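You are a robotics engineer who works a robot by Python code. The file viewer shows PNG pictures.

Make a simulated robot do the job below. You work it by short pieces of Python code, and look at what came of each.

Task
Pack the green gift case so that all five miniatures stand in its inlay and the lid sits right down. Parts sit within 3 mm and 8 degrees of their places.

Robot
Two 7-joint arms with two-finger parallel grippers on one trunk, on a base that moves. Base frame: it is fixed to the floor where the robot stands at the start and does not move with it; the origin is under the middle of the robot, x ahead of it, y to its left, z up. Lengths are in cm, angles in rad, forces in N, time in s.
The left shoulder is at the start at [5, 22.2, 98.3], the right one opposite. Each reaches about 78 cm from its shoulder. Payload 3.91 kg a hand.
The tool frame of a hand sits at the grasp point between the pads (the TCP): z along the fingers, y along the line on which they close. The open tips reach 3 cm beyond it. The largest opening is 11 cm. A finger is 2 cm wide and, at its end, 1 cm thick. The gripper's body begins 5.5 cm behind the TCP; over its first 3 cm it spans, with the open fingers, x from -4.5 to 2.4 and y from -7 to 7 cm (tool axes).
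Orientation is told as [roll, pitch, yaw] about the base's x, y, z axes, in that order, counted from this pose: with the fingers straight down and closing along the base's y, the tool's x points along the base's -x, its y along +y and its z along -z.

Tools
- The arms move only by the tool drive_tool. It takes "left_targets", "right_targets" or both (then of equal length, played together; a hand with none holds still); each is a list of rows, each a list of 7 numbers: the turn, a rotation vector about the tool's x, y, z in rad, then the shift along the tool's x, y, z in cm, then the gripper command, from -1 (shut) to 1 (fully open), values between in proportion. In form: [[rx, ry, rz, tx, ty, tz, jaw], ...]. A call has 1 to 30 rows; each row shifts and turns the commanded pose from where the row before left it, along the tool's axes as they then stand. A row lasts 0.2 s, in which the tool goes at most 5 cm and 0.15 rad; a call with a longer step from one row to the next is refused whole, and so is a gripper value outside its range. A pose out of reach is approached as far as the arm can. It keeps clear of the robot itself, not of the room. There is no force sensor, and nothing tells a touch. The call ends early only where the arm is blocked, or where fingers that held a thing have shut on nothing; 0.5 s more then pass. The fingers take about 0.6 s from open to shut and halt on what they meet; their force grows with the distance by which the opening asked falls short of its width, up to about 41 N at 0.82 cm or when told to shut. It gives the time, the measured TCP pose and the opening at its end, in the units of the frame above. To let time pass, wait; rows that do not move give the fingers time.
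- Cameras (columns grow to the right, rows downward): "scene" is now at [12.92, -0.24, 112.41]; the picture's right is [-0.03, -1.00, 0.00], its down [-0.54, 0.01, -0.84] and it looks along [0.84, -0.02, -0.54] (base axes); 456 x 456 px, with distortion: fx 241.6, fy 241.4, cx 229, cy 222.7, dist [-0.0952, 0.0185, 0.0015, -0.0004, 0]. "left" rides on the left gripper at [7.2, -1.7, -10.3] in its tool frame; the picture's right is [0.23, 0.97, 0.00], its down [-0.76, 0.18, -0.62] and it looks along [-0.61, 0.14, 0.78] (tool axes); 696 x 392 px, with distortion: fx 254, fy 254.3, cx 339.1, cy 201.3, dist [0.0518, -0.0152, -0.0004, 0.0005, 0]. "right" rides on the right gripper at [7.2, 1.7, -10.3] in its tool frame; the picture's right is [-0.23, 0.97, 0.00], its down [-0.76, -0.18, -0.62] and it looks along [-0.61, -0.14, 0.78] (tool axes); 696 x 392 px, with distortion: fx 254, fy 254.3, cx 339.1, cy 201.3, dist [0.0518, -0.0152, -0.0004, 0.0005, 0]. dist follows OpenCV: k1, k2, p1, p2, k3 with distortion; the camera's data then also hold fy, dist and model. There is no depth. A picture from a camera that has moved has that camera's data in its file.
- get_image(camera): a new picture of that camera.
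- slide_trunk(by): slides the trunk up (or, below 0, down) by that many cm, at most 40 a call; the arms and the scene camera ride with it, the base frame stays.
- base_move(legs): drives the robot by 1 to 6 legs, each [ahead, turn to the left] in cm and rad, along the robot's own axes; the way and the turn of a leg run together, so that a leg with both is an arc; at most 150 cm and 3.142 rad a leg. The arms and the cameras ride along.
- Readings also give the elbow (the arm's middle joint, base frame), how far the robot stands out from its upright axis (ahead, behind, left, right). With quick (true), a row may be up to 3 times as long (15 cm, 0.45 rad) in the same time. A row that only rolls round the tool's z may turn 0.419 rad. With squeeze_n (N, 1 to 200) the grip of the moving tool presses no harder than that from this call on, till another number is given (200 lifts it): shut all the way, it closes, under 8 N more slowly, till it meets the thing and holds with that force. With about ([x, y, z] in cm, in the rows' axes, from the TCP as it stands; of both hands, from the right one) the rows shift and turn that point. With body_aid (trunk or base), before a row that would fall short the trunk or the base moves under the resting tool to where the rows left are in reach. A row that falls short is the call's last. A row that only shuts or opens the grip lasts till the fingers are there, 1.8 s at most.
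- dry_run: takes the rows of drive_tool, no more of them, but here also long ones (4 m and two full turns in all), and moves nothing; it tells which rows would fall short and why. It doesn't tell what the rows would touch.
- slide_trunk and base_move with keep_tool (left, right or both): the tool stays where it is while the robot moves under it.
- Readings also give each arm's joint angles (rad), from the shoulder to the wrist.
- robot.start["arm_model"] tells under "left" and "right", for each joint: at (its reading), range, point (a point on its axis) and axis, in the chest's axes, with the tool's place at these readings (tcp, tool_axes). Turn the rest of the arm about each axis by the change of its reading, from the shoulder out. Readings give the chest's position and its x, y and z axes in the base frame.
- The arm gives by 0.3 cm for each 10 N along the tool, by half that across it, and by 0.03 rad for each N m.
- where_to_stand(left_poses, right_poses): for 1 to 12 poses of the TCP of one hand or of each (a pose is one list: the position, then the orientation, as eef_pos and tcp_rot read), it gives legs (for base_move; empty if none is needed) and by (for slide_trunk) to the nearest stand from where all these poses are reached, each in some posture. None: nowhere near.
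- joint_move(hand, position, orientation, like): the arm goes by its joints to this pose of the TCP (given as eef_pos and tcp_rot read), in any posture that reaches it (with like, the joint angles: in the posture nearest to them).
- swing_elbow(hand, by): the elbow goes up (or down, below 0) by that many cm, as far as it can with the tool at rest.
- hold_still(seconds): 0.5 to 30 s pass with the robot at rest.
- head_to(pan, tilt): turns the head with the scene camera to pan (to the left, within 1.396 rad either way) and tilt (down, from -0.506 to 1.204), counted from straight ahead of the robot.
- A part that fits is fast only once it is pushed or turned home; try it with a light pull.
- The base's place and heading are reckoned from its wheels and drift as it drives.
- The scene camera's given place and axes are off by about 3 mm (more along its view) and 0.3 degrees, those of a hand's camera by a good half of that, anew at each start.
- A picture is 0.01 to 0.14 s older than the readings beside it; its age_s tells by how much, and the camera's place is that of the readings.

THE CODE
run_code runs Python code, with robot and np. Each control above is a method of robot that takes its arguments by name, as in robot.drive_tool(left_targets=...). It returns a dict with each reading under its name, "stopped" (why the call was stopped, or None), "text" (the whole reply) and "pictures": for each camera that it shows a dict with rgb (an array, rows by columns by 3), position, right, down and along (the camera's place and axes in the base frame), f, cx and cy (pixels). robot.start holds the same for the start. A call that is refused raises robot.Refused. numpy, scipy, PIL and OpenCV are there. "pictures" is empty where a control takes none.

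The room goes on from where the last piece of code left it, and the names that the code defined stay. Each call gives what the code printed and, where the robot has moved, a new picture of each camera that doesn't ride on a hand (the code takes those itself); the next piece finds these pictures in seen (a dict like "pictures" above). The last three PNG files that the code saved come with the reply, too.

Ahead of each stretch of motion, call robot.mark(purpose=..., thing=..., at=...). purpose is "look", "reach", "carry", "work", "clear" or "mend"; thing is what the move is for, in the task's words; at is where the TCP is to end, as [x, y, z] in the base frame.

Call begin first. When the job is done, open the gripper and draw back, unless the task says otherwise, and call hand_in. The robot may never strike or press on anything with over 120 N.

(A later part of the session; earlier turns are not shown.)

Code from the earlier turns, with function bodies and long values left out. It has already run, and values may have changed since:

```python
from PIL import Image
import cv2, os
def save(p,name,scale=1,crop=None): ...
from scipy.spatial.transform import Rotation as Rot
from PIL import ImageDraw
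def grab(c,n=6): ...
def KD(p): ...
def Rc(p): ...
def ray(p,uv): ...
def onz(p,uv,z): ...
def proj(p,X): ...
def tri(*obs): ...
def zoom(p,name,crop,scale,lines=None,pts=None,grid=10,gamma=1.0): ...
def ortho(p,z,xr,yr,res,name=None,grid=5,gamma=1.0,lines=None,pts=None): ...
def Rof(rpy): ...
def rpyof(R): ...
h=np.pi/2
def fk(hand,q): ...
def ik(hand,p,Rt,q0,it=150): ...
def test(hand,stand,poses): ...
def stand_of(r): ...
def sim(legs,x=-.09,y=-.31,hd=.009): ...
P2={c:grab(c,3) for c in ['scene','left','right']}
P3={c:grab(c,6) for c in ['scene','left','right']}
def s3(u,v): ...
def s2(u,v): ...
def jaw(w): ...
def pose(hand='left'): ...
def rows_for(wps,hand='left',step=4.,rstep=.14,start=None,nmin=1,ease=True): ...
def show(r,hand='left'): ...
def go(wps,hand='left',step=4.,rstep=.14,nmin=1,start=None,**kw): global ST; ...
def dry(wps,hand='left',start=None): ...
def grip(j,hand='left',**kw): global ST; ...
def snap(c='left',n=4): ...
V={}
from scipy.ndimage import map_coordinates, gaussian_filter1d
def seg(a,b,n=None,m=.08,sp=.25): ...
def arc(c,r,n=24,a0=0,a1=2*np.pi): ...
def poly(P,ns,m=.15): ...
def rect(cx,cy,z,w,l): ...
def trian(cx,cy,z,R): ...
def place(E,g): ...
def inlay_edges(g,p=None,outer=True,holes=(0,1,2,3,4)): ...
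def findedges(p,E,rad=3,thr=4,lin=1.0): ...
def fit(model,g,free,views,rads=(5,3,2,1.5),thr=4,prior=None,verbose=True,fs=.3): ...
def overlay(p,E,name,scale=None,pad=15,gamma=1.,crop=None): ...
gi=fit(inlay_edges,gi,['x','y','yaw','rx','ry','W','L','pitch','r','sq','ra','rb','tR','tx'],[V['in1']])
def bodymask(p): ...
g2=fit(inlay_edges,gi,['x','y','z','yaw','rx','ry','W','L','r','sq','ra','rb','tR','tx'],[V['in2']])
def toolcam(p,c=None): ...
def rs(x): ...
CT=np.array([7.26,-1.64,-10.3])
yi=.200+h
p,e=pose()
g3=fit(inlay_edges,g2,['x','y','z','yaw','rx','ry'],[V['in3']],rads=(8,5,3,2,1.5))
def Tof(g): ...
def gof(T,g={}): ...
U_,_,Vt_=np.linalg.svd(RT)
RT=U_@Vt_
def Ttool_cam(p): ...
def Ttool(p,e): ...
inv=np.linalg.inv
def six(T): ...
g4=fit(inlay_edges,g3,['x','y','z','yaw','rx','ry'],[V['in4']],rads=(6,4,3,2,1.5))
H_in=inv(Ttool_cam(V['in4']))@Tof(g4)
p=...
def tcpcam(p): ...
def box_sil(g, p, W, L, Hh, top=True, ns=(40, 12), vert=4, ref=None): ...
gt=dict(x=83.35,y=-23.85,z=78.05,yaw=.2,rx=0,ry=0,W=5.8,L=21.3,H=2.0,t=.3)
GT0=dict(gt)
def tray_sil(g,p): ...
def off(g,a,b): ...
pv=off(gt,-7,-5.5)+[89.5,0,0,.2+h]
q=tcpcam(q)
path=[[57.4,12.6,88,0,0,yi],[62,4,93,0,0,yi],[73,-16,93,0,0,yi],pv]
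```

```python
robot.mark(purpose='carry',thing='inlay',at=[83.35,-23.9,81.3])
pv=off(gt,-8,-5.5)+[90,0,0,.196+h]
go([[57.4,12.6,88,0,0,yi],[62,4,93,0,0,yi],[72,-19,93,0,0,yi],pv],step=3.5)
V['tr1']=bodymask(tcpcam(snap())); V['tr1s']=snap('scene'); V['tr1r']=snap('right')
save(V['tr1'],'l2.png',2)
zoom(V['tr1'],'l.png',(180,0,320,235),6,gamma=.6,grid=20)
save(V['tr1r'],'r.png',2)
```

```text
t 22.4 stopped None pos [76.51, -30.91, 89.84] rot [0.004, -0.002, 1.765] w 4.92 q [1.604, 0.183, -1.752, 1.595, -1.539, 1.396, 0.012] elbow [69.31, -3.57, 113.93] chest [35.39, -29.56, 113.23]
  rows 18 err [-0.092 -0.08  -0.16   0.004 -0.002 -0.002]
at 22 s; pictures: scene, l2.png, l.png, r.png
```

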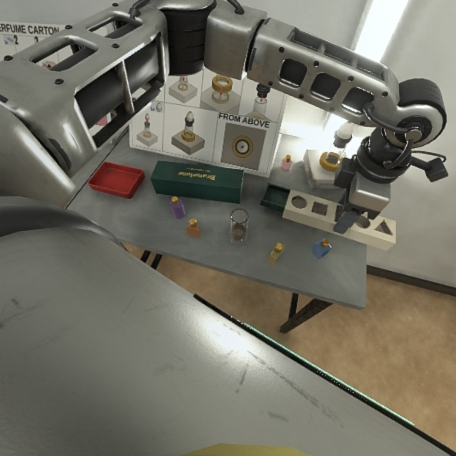

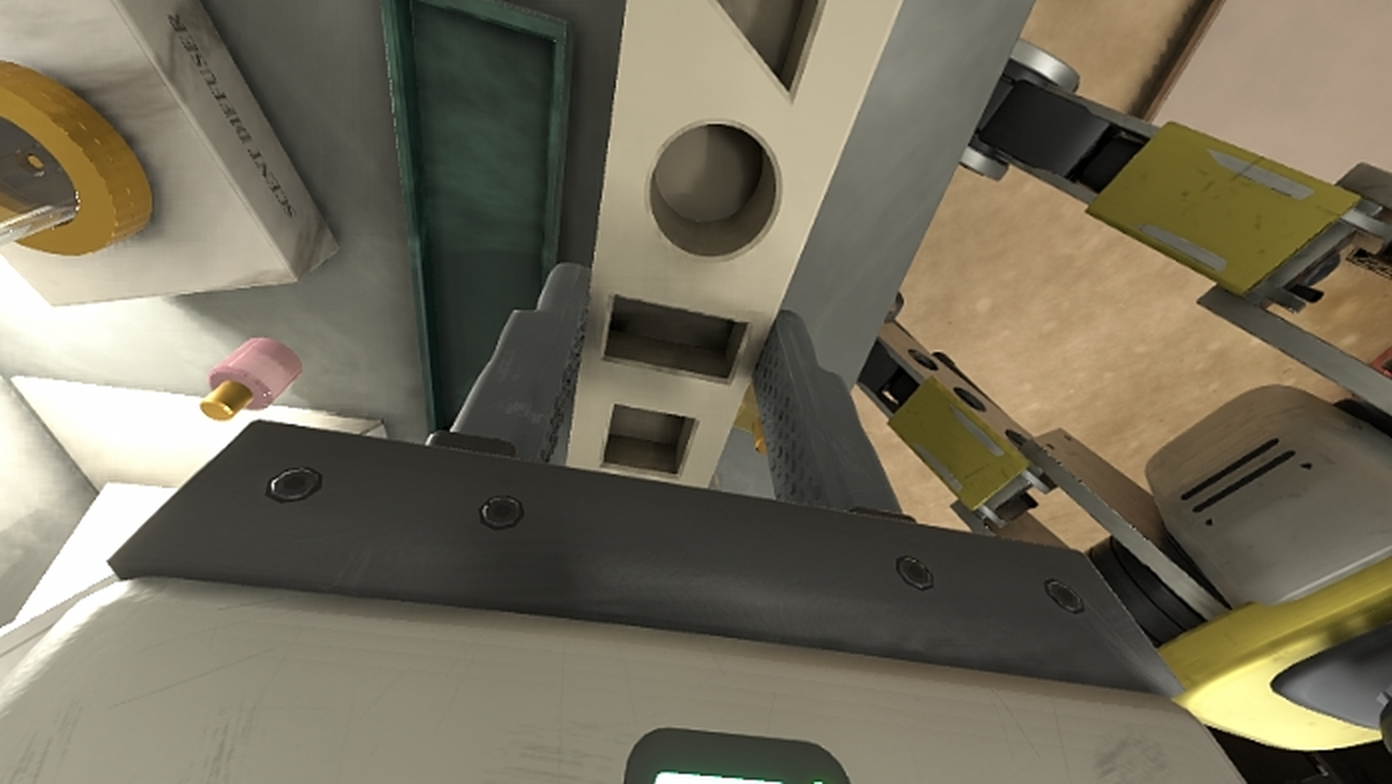

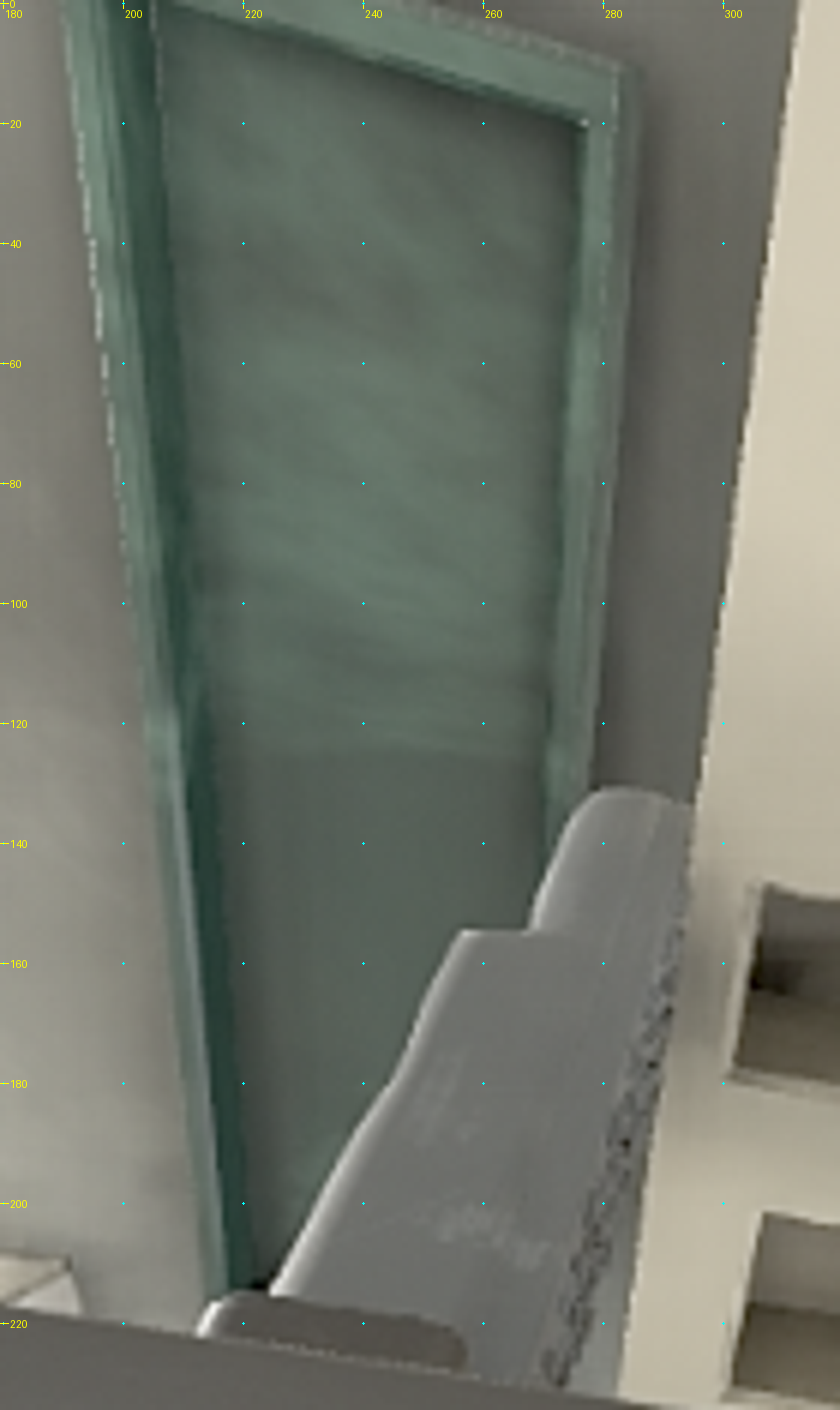

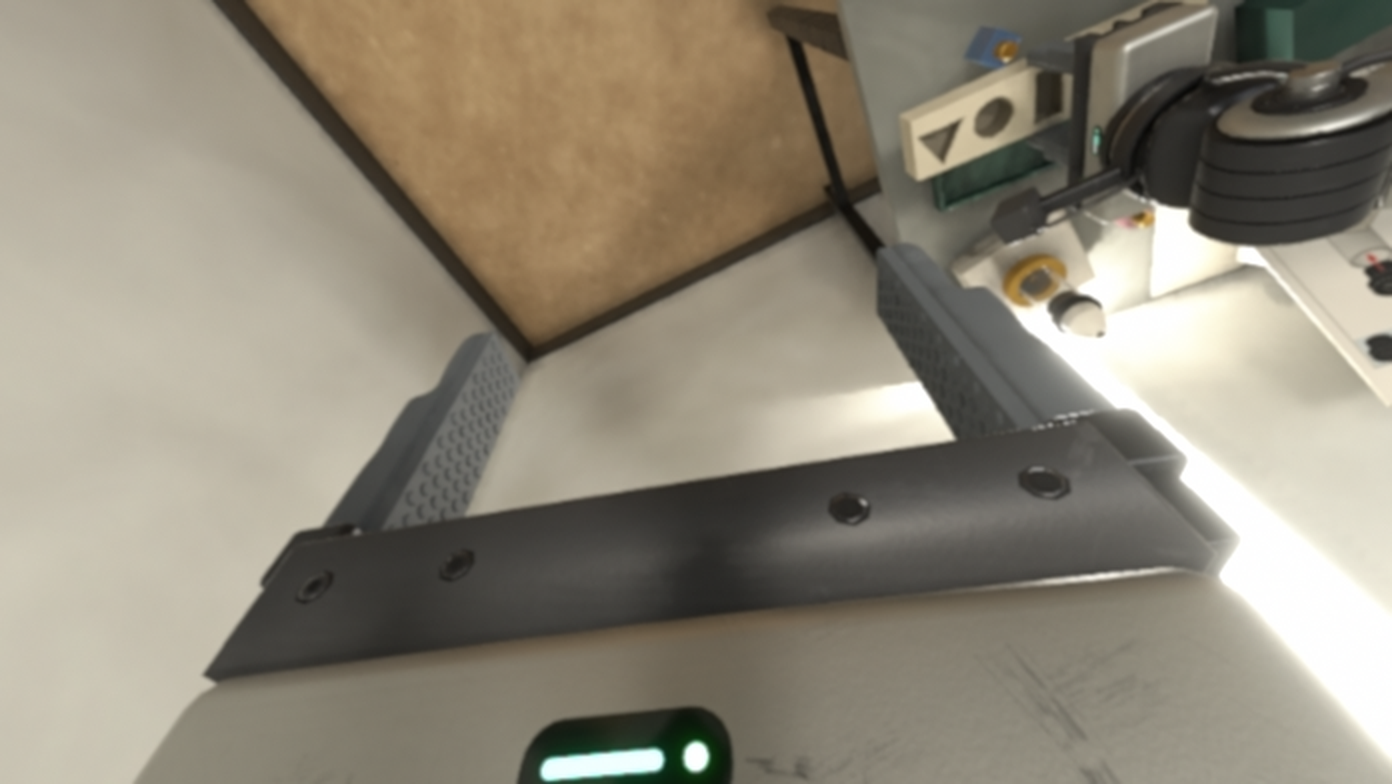

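```python
def orthoL(p,g,z,xr,yr,res):
    xs=np.arange(xr[1],xr[0],-1/res); ys=np.arange(yr[1],yr[0],-1/res)
    X,Y=np.meshgrid(xs,ys,indexing='ij')
    q=proj(p,place(np.stack([X.ravel(),Y.ravel(),np.full(X.size,z)],1),g)).reshape(X.shape+(2,)).astype(np.float32)
    return cv2.remap(np.asarray(p['rgb']).astype(np.float32),q[...,0],q[...,1],cv2.INTER_CUBIC),xs,ys
def showL(p,g,z,xr,yr,res,name=None,gamma=.6,lines=[]):
    a,xs,ys=orthoL(p,g,z,xr,yr,res)
    im=Image.fromarray((255*(np.clip(a,0,255)/255)**gamma).astype(np.uint8)); d=ImageDraw.Draw(im)
    f=lambda x,y:((yr[1]-y)*res,(xr[1]-x)*res)
    for x in np.arange(np.ceil(xr[0]),xr[1]):
        d.text((2,f(x,0)[1]-5),'%g'%x,fill=(255,255,0))
        for y in np.arange(np.ceil(yr[0]),yr[1]):
            u,v=f(x,y); d.ellipse([u-1,v-1,u+1,v+1],fill=(0,255,255))
    for y in np.arange(np.ceil(yr[0]),yr[1]): d.text((f(0,y)[0]-5,2),'%g'%y,fill=(255,255,0))
    for Ln in lines: d.line([f(t[0],t[1]) for t in list(Ln)+[Ln[0]]],fill=(255,0,0))
    if name: im.save(name)
    return im
gt.update(x=83.35,y=-23.9,yaw=.196)
p=V['tr1']
showL(p,gt,0,(-4,4),(-12,12),55,'l.png')
from scipy.signal import find_peaks
def prof(p,g,z,xr,yr,axis,thr=15):
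    a,xs,ys=orthoL(p,g,z,xr,yr,100)
    pr=a.mean(1) if axis=='x' else a.mean(0); s=xs if axis=='x' else ys
    D=gaussian_filter1d(pr,1.5,axis=0,order=1)*100; G=np.linalg.norm(D,axis=1)
    k,_=find_peaks(G,height=thr,prominence=thr/2)
    print(axis,xr,yr,[(round(float(s[i]),2),int(G[i]*np.sign(-D[i].sum()))) for i in k])
for yr in [(-9.5,-7),(-7,-4),(-4,-1),(0,4),(4,8)]: prof(p,gt,0,(-3.8,3.8),yr,'x',60)
for xr in [(-2.2,-1.2),(-1.2,-.2),(0,1)]: prof(p,gt,0,xr,(-11.3,-9.5),'y',60)
gh=fit(inlay_edges,gof(Ttool(p['tcp'],p['rpy'])@H_in,g4),['x','y','z','yaw','rx','ry'],[p],rads=(6,4,3,2,1.5))
H_in2=inv(Ttool(p['tcp'],p['rpy']))@Tof(gh); print(H_in2)
print(p['position'],p['raw'])
for k in ['tr1s']:
    g=fit(inlay_edges,gh,['x','y','z','yaw','rx'],[V[k]],rads=(3,2,1.5))
```

```text
x (-3.8, 3.8) (-9.5, -7) [(3.19, 158), (3.09, -968), (3.01, 783), (2.92, -139), (2.79, 583), (2.7, -205), (2.6, 515), (2.33, 79), (2.13, -265), (1.79, -64), (-2.3, 75), (-2.66, -373), (-2.8, 72), (-2.99, 176), (-3.17, -77), (-3.27, 391), (-3.39, -76), (-3.58, -79)]
x (-3.8, 3.8) (-7, -4) [(3.2, 141), (3.11, -593), (3.02, 528), (2.92, -114), (2.8, 259), (2.61, 485), (2.12, -140), (1.74, -70), (-2.22, 76), (-2.66, -290), (-2.87, -79), (-2.98, 209), (-3.11, -127), (-3.27, 403), (-3.39, -97)]
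x (-3.8, 3.8) (-4, -1) [(3.01, 153), (2.81, 146), (2.61, 427), (2.13, -93), (1.67, -64), (-2.66, -248), (-2.89, -213), (-3.26, 300), (-3.39, -63)]
x (-3.8, 3.8) (0, 4) [(3.08, 263), (2.79, -354), (2.63, 763), (2.16, -105), (-0.38, -82), (-0.68, -78), (-1.55, 69), (-2.53, -102), (-2.67, 74)]
x (-3.8, 3.8) (4, 8) [(3.07, 263), (2.79, -170), (2.63, 739), (2.49, -98), (2.13, -96), (1.3, -183), (1.08, -114), (0.97, -78), (0.85, -63), (-0.37, 73), (-3.77, 72)]
y (-2.2, -1.2) (-11.3, -9.5) [(-10.12, 83), (-10.28, 104), (-10.37, -279), (-10.48, -762), (-10.57, 80), (-10.85, 258), (-10.93, -158), (-11.05, 393), (-11.21, 349)]
y (-1.2, -0.2) (-11.3, -9.5) [(-10.12, 110), (-10.29, 141), (-10.37, -505), (-10.49, -724), (-10.57, 113), (-10.83, 100), (-11.04, 620)]
y (0, 1) (-11.3, -9.5) [(-10.13, 119), (-10.28, 120), (-10.48, -627), (-10.66, 469), (-10.81, 524)]
x=76.495(0.001) y=-30.775(0.002) z=87.786(0.004) yaw=0.195(0.000) rx=-0.001(0.001) ry=0.012(0.003) | n 150 med 0.09 out 1
[[-0.001 -1.    -0.003 -0.131]
 [-1.     0.001 -0.008 -0.02 ]
 [ 0.008  0.003 -1.     2.054]
 [ 0.     0.     0.     1.   ]]
[ 79.565 -37.729 100.119] {'position': array([ 79.67, -37.72, 100.23]), 'right': array([-0.911, -0.411,  0.   ]), 'down': array([-0.321,  0.712,  0.624]), 'along': array([-0.257,  0.569, -0.781])}
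x=76.614(0.030) y=-30.338(0.006) z=87.191(0.036) yaw=0.190(0.003) rx=-0.006(0.003) | n 242 med 0.12 out 15
at 22 s; pictures: l.png
```

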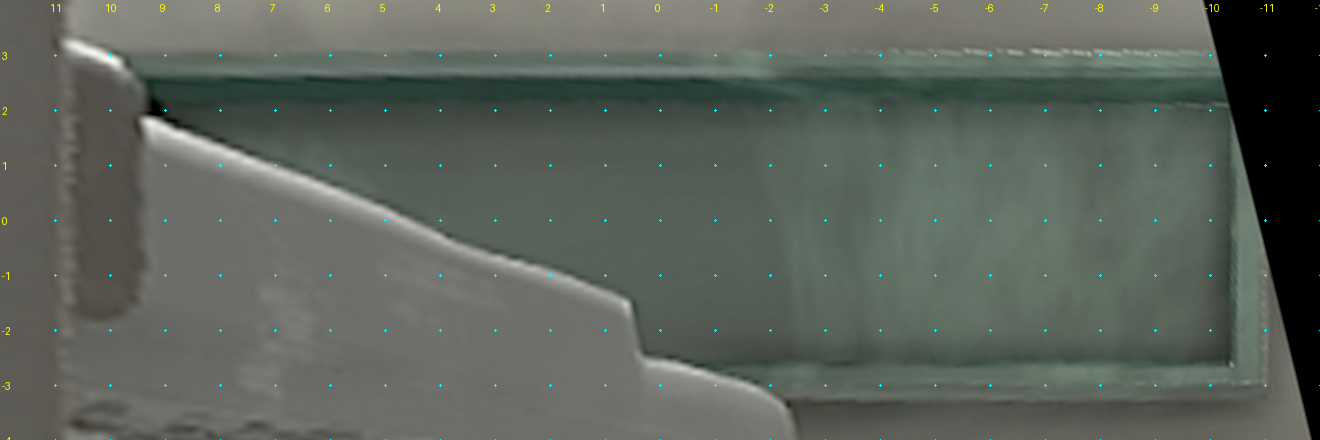

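```python
gt['x'],gt['y']=off(gt,.06,-.13); gt['yaw']=.195; gt['z']=77.95; gt.update(W=6.08,L=21.48,H=1.9)
def tcp_for(g,H): return six(Tof(g)@inv(H))
Hh=H_in2.copy()
tg=tcp_for(dict(gt,z=78.0+.7+2.95),Hh); print(tg)
tg[3:5]=[0,-.003]; tg[0],tg[1]=np.array([gt['x'],gt['y']])-(Rof(tg[3:])@np.array([Hh[0,3],Hh[1,3],5.0]))[:2]; print(tg)
go([list(off(gt,-2.0,-1.4))+[86.8,0,0,tg[5]],tg],step=2.2)
V['tr2']=bodymask(tcpcam(snap())); V['tr2s']=snap('scene'); V['tr2r']=snap('right')
save(V['tr2'],'l2.png',2)
zoom(V['tr2s'],'s.png',(250,160,380,240),10,gamma=.7)
zoom(V['tr2r'],'r.png',(450,10,620,120),8,gamma=.7)
```

```text
[ 83.425 -24.157  83.704  -0.008  -0.003   1.765]
[ 83.443 -24.163  83.704   0.     -0.003   1.765]
t 24.4 stopped None pos [83.39, -24.08, 83.74] rot [-0.004, -0.004, 1.765] w 4.92 q [1.501, 0.276, -1.826, 1.374, -1.59, 1.292, -0.283] elbow [68.65, -0.48, 110.83] chest [35.37, -29.58, 113.25]
  rows 7 err [-0.053  0.083  0.036 -0.004 -0.001  0.   ]
at 24 s; pictures: scene, l2.png, s.png, r.png
```

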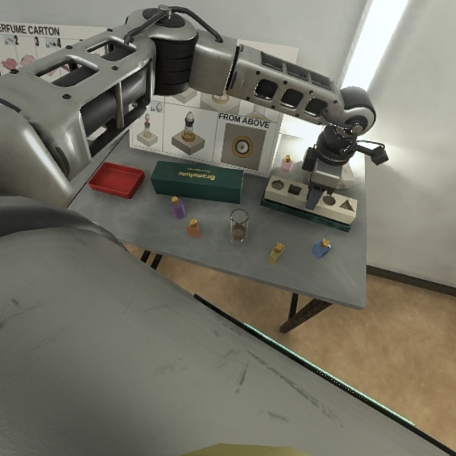

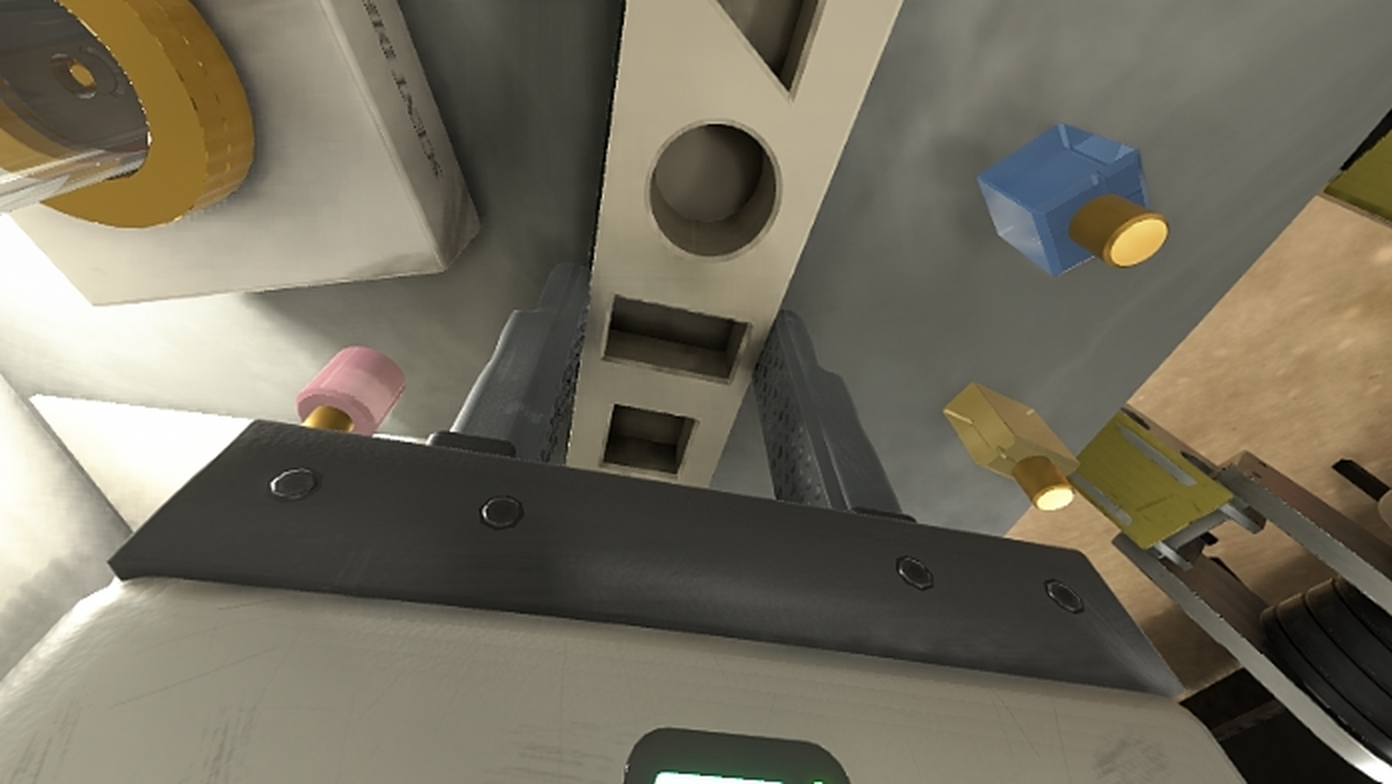

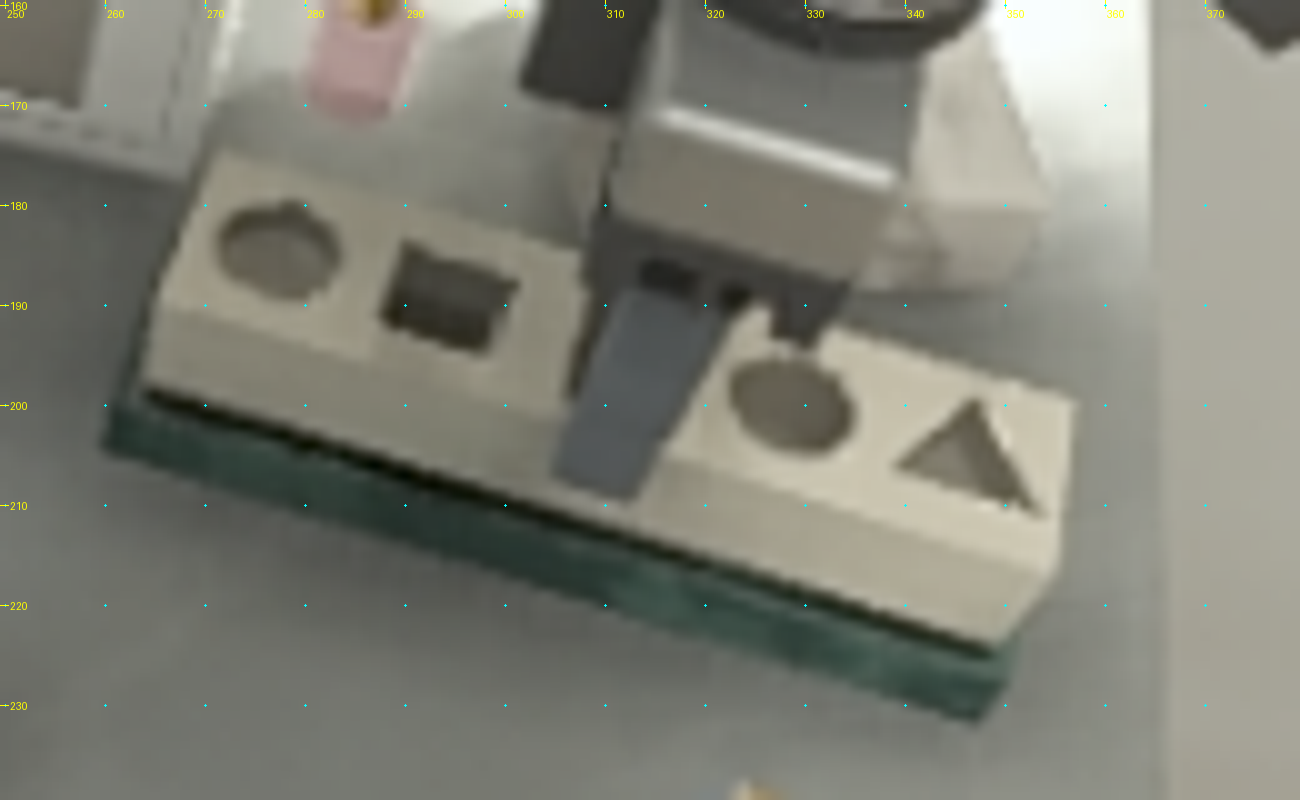

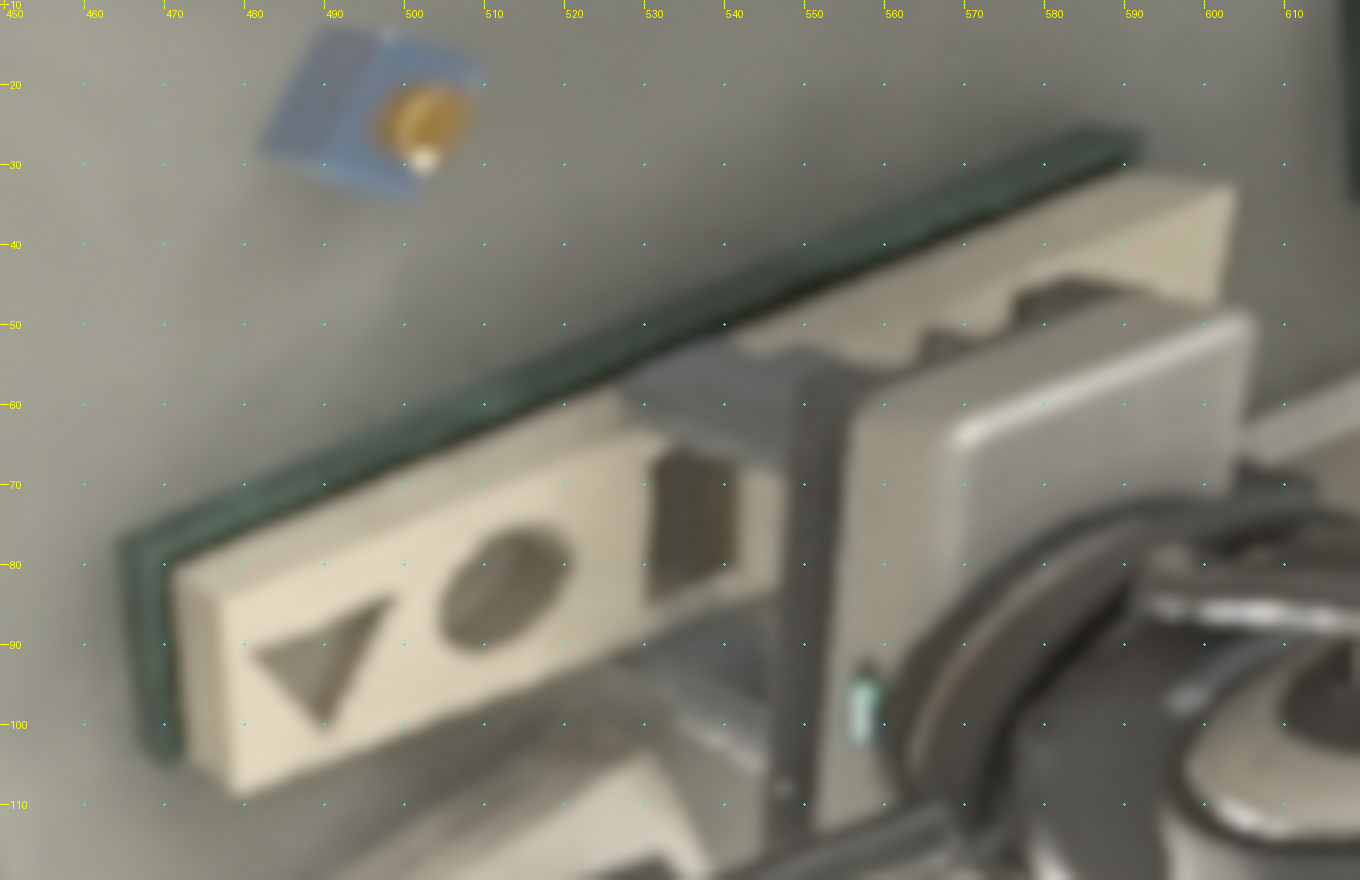

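```python
p=V['tr2']
gh=gof(Ttool(p['tcp'],p['rpy'])@H_in2,g4)
print('inlay bottom corners in tray frame\n',(inv(Tof(gt))@np.c_[place(rect(0,0,-3,5,20.4),gh),np.ones(4)].T).T)
for yr in [(-7,-5),(-5,-3),(-3,-1)]: prof(p,gt,0,(2,3.8),yr,'x',30)
zoom(p,'l.png',(280,0,340,150),8,gamma=.4)
ims=[]
for a,b in [(P3['scene'],V['tr2s']),(P3['right'],V['tr2r'])]:
    a=dict(b,rgb=a['rgb'])
    g=fit(inlay_edges,gh,['x','y','yaw'],[b],rads=(3,2,1.5,1.5))
    d=np.array([g['x']-gh['x'],g['y']-gh['y'],0]); print(d,g['yaw']-gh['yaw'])
    a['position']=a['position']-d
    ims.append(np.array(showL(a,gt,0,(-5,4),(-12.5,12.5),52,lines=[rect(0,0,0,6.08,21.48),rect(0,0,0,5.3,20.7)])))
Image.fromarray(np.vstack(ims)).save('s.png')
```

```text
inlay bottom corners in tray frame
 [[  2.463 -10.112   0.717   1.   ]
 [  2.458  10.288   0.735   1.   ]
 [ -2.542  10.287   0.756   1.   ]
 [ -2.537 -10.113   0.738   1.   ]]
x (2, 3.8) (-7, -5) [(3.71, 51), (3.18, 55), (2.96, -115), (2.87, 628), (2.78, -3754), (2.7, 535), (2.63, -61)]
x (2, 3.8) (-5, -3) [(3.38, 86), (2.97, -72), (2.88, 874), (2.79, -4025), (2.7, 667), (2.63, -43)]
x (2, 3.8) (-3, -1) [(3.53, 83), (3.36, 87), (2.98, -74), (2.89, 805), (2.79, -3334), (2.69, 508), (2.61, -34)]
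x=83.012(0.011) y=-23.659(0.015) yaw=0.194(0.002) | n 246 med 0.20 out 33
[-0.379  0.279  0.   ] -0.0014402237891421033
x=83.521(0.014) y=-23.847(0.013) yaw=0.192(0.002) | n 241 med 0.28 out 64
[0.13  0.091 0.   ] -0.002833356763256162
at 24 s; pictures: l.png, s.png
```

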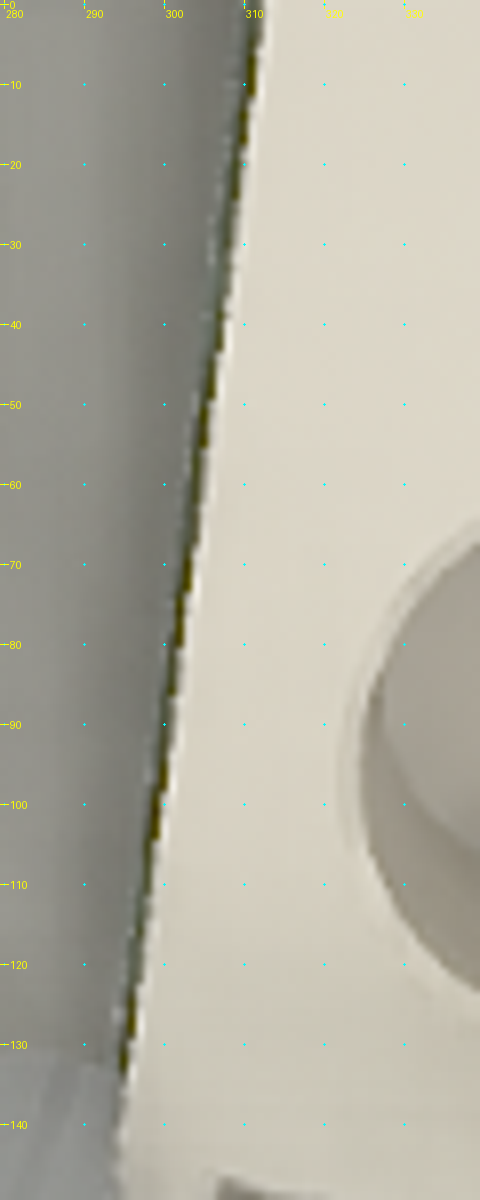

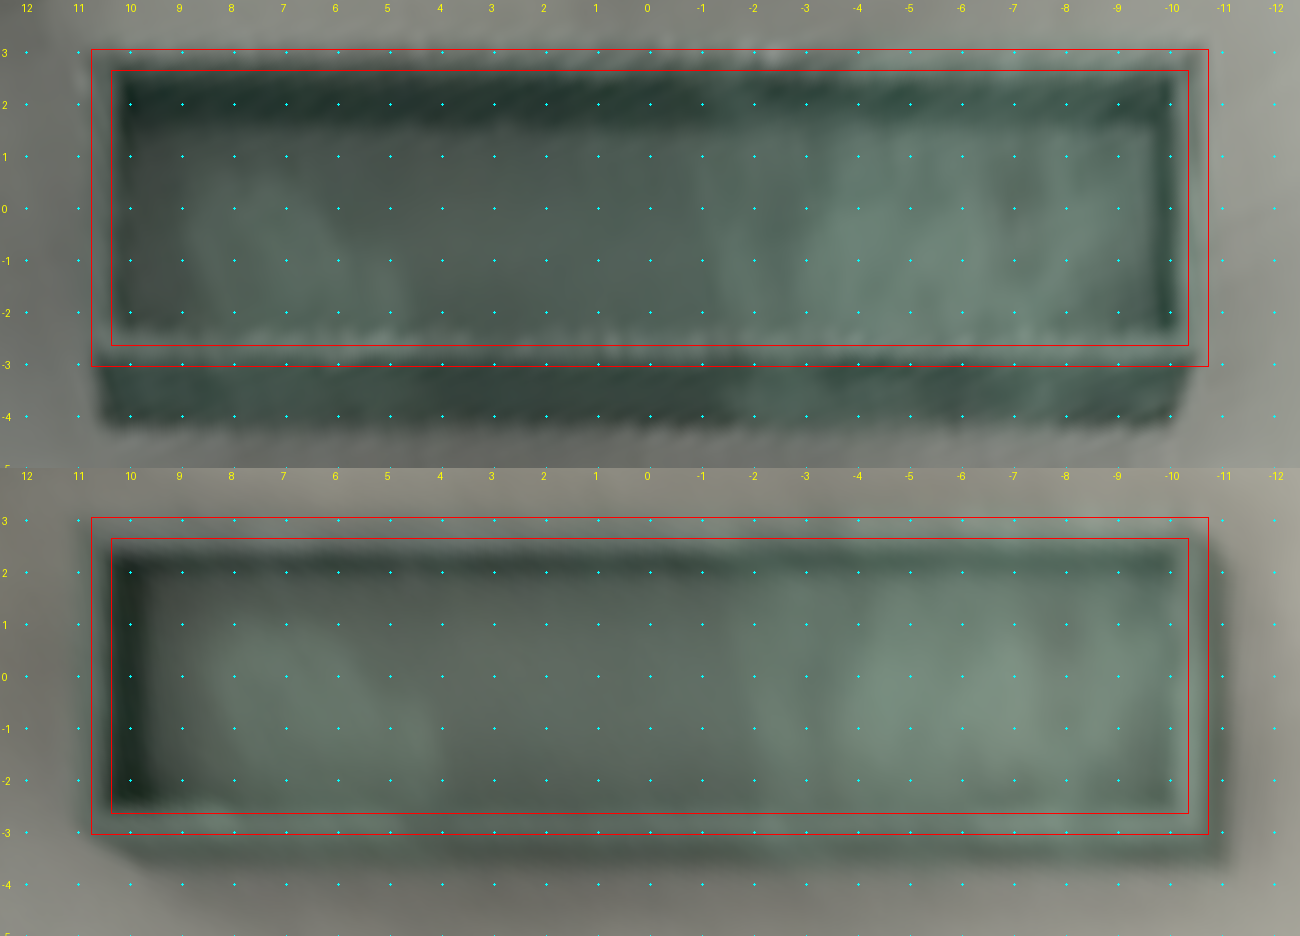

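```python
def rel(d,de=(0,0,0),j=None,hand='left',**kw):
    p,e=pose(hand); w=list(p+np.array(d))+list(e+np.array(de))
    return go([w+([j] if j is not None else [])],hand=hand,**kw)
def inhand_inlay(k):
    V[k]=p=bodymask(tcpcam(snap()))
    gh=fit(inlay_edges,gof(Ttool(p['tcp'],p['rpy'])@H_in2,g4),['x','y','z','yaw','rx','ry'],[p],rads=(8,6,4,3,2,1.5))
    Hn=inv(Ttool(p['tcp'],p['rpy']))@Tof(gh); D=gof(inv(H_in2)@Hn); print({k:round(v,3) for k,v in D.items()}); return D
rel([0,0,-1.25],step=.35)
D=inhand_inlay('tr3')
if abs(D['z'])<.05 and abs(D['rx'])<.006 and abs(D['ry'])<.015:
    rel([0,0,-.95],step=.3)
    D=inhand_inlay('tr4')
V['tr4s']=snap('scene'); V['tr4r']=snap('right')
zoom(V['tr4s'],'s.png',(250,160,380,240),10,gamma=.7)
zoom(V['tr4r'],'r.png',(450,10,620,120),8,gamma=.7)
zoom(snap(),'l.png',(220,0,480,260),4,gamma=.5,grid=0)
```

```text
t 25.9 stopped None pos [83.41, -24.09, 82.48] rot [-0.004, -0.004, 1.765] w 4.92 q [1.478, 0.269, -1.836, 1.358, -1.604, 1.272, -0.286] elbow [69.15, -1.0, 110.02] chest [35.37, -29.58, 113.25]
  rows 5 err [ 0.02 -0.01 -0.01  0.    0.    0.  ]
x=83.413(0.001) y=-23.950(0.002) z=80.436(0.004) yaw=0.195(0.000) rx=0.000(0.001) ry=0.002(0.003) | n 150 med 0.10 out 0
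{'yaw': -0.0, 'ry': -0.002, 'rx': -0.001, 'x': 0.002, 'y': -0.002, 'z': 0.01}
t 27.0 stopped None pos [83.48, -24.07, 81.87] rot [-0.005, -0.004, 1.765] w 4.92 q [1.464, 0.264, -1.84, 1.344, -1.611, 1.262, -0.291] elbow [69.22, -0.82, 109.82] chest [35.23, -29.66, 113.27]
  rows 5 err [ 0.07   0.02   0.34  -0.001  0.     0.   ]
x=83.485(0.001) y=-23.928(0.002) z=79.825(0.004) yaw=0.195(0.000) rx=-0.001(0.001) ry=-0.001(0.002) | n 150 med 0.08 out 0
{'yaw': -0.001, 'ry': -0.005, 'rx': -0.002, 'x': 0.002, 'y': -0.001, 'z': 0.009}
at 27 s; pictures: scene, s.png, r.png, l.png
```

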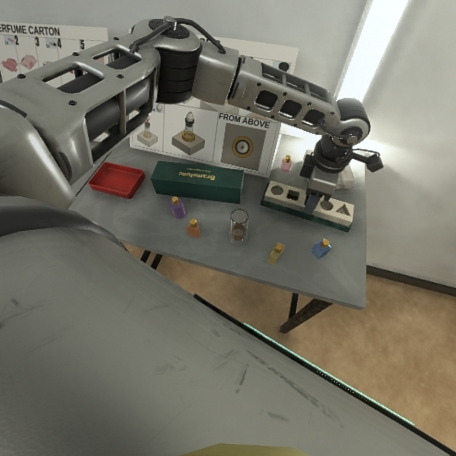

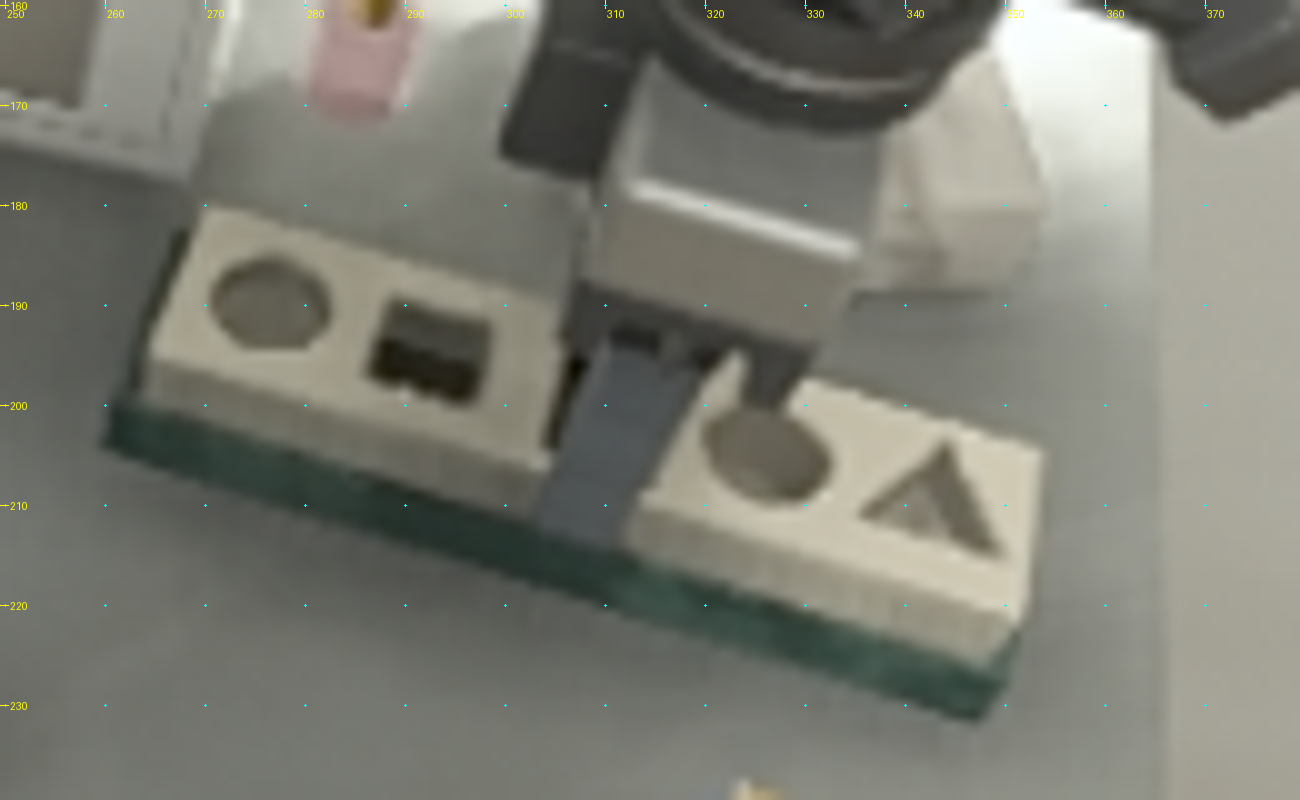

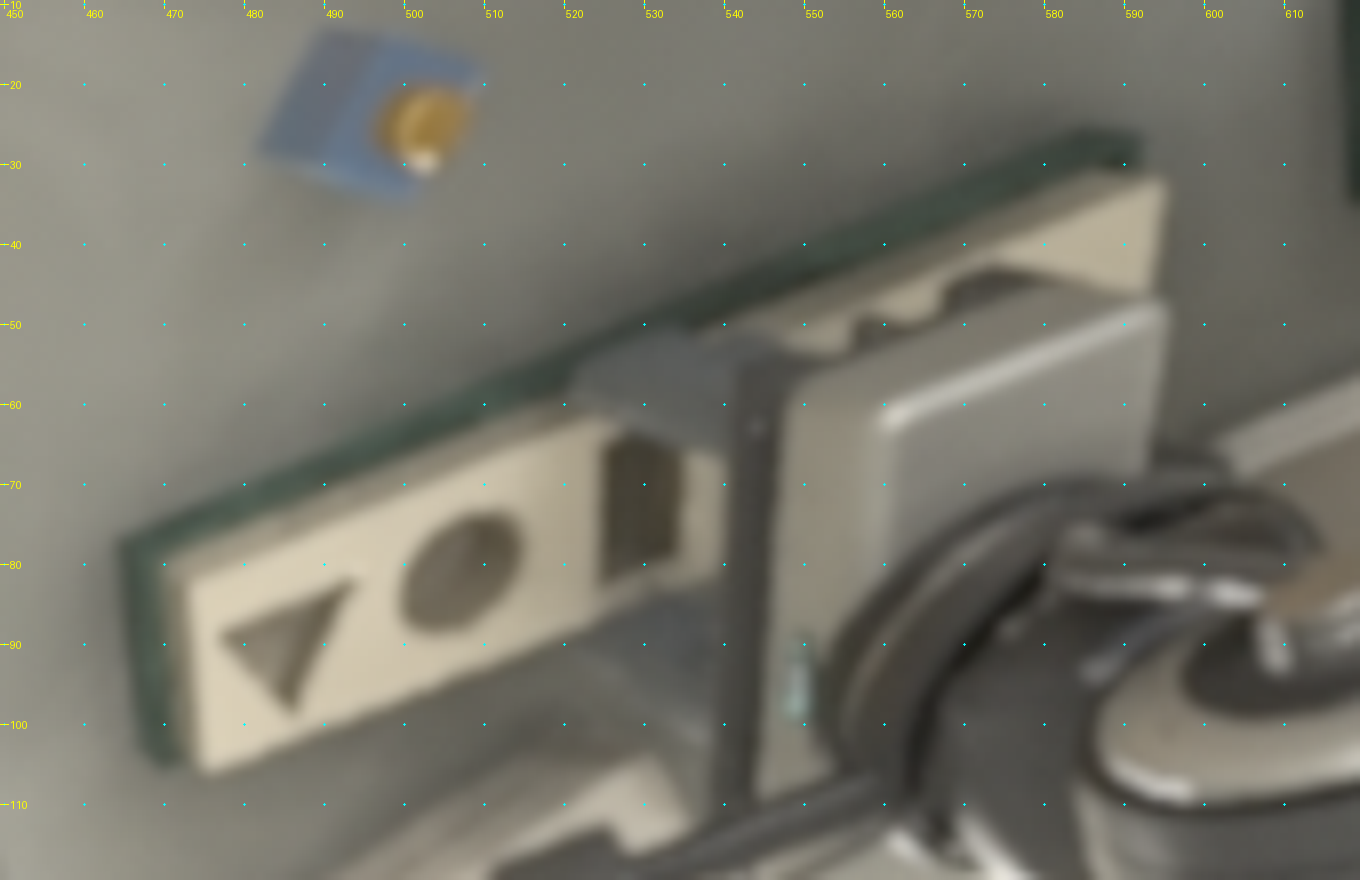

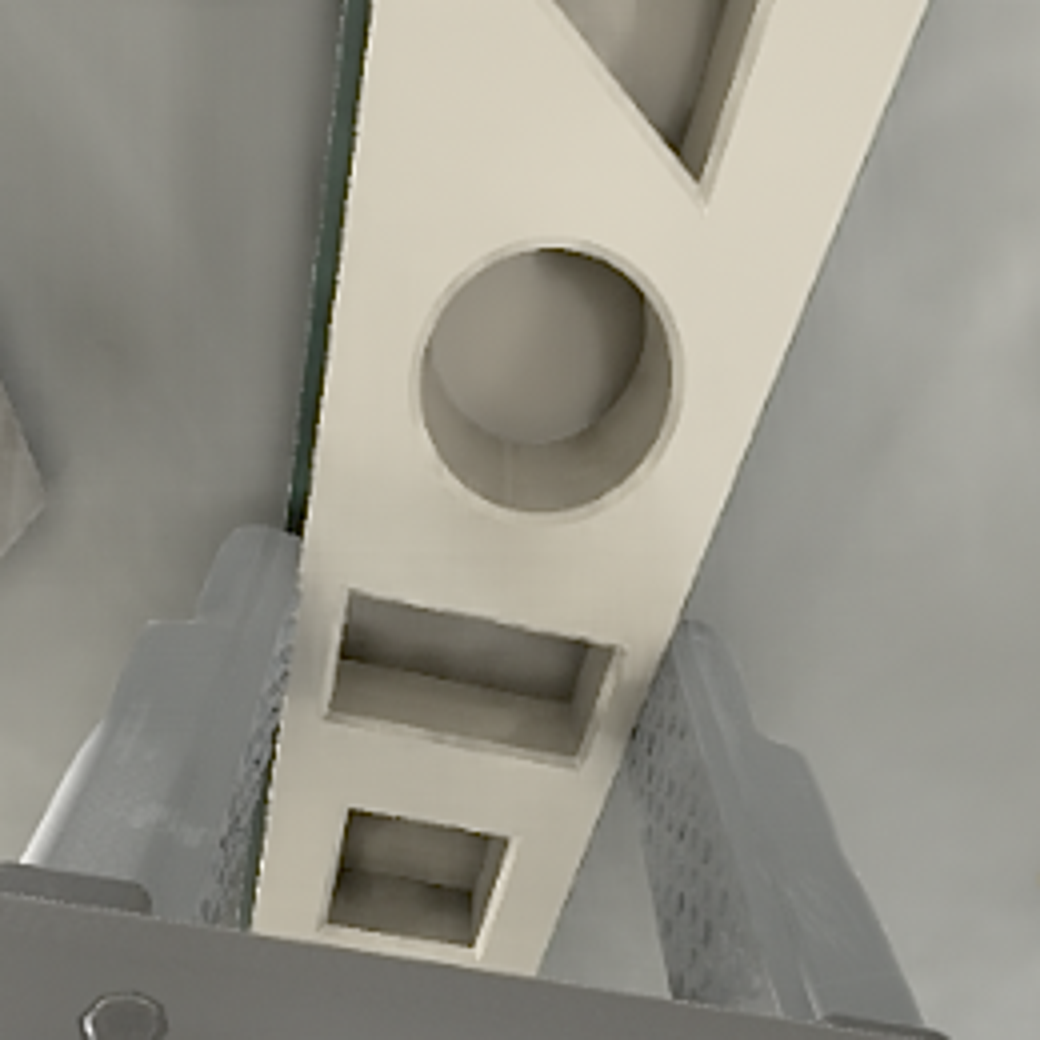

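```python
def fkw(st,hand='left'):
    x,R,_,_=fk(hand,st[hand+'_joint angles']); A=np.array(st['chest axes']).T
    return np.r_[A@x+st['chest position'],rpyof(A@R)]
for k in ['in1','in2','in3','in4','tr1','tr2','tr3','tr4']:
    p=V[k]; print(k,fkw(p['st']),p['tcp'],p['rpy'],six(Ttool_cam(dict(p,**p.get('raw',{})))))
for k in ['tr2','tr4']:
    p=V[k]; gh=gof(Ttool(p['tcp'],p['rpy'])@H_in2,g4)
    a=dict(V['tr2s'],rgb=V[k+'s']['rgb']); b=dict(V['tr2r'],rgb=V[k+'r']['rgb'])
    a['position']=a['position']-[-.379,.279,0]; b['position']=b['position']-[.13,.091,0]
    g=fit(inlay_edges,gh,['x','y','z','yaw'],[a,b],rads=(3,2,1.5,1.5))
zoom(V['tr1'],'l.png',(0,90,200,230),6)
zoom(V['tr2'],'l2.png',(0,90,260,230),5)
zoom(V['tr4'],'l3.png',(0,90,260,230),5)
```

```text
in1 [58.34   4.973 94.947 -0.002  0.002  1.79 ] [58.36  4.91 94.96] [-0.003  0.002  1.791] [58.511  4.952 95.116 -0.004  0.001  1.789]
in2 [57.634 10.134 86.988  0.003  0.001  1.773] [57.62 10.04 87.09] [0.004 0.001 1.773] [57.858 10.086 87.109  0.002  0.003  1.77 ]
in3 [57.172 13.032 81.043 -0.005 -0.     1.772] [57.03 13.05 81.04] [-0.002  0.     1.773] [57.176 13.029 81.257 -0.006 -0.001  1.771]
in4 [57.229 13.125 81.075 -0.007 -0.001  1.774] [57.05 13.06 81.05] [-0.004  0.     1.772] [57.204 13.03  81.265 -0.007 -0.001  1.771]
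tr1 [ 76.594 -30.855  89.877   0.003  -0.001   1.763] [ 76.51 -30.91  89.84] [ 0.004 -0.002  1.765] [ 76.678 -30.905  89.93   -0.001  -0.      1.763]
tr2 [ 83.542 -24.115  83.681  -0.004  -0.005   1.764] [ 83.39 -24.08  83.74] [-0.004 -0.004  1.765] [ 83.621 -24.159  83.715  -0.004  -0.003   1.763]
tr3 [ 83.499 -24.123  82.413  -0.004  -0.004   1.764] [ 83.41 -24.09  82.48] [-0.004 -0.004  1.765] [ 83.547 -24.065  82.556  -0.007  -0.005   1.763]
tr4 [ 83.429 -24.189  81.753  -0.003  -0.004   1.765] [ 83.48 -24.07  81.87] [-0.005 -0.004  1.765] [ 83.56  -24.193  82.007  -0.006  -0.002   1.763]
x=83.409(0.016) y=-23.922(0.015) z=81.656(0.024) yaw=0.193(0.001) | n 484 med 0.23 out 88
x=83.501(0.022) y=-23.948(0.016) z=79.681(0.032) yaw=0.194(0.002) | n 484 med 0.26 out 71
at 27 s; pictures: l.png, l2.png, l3.png
```

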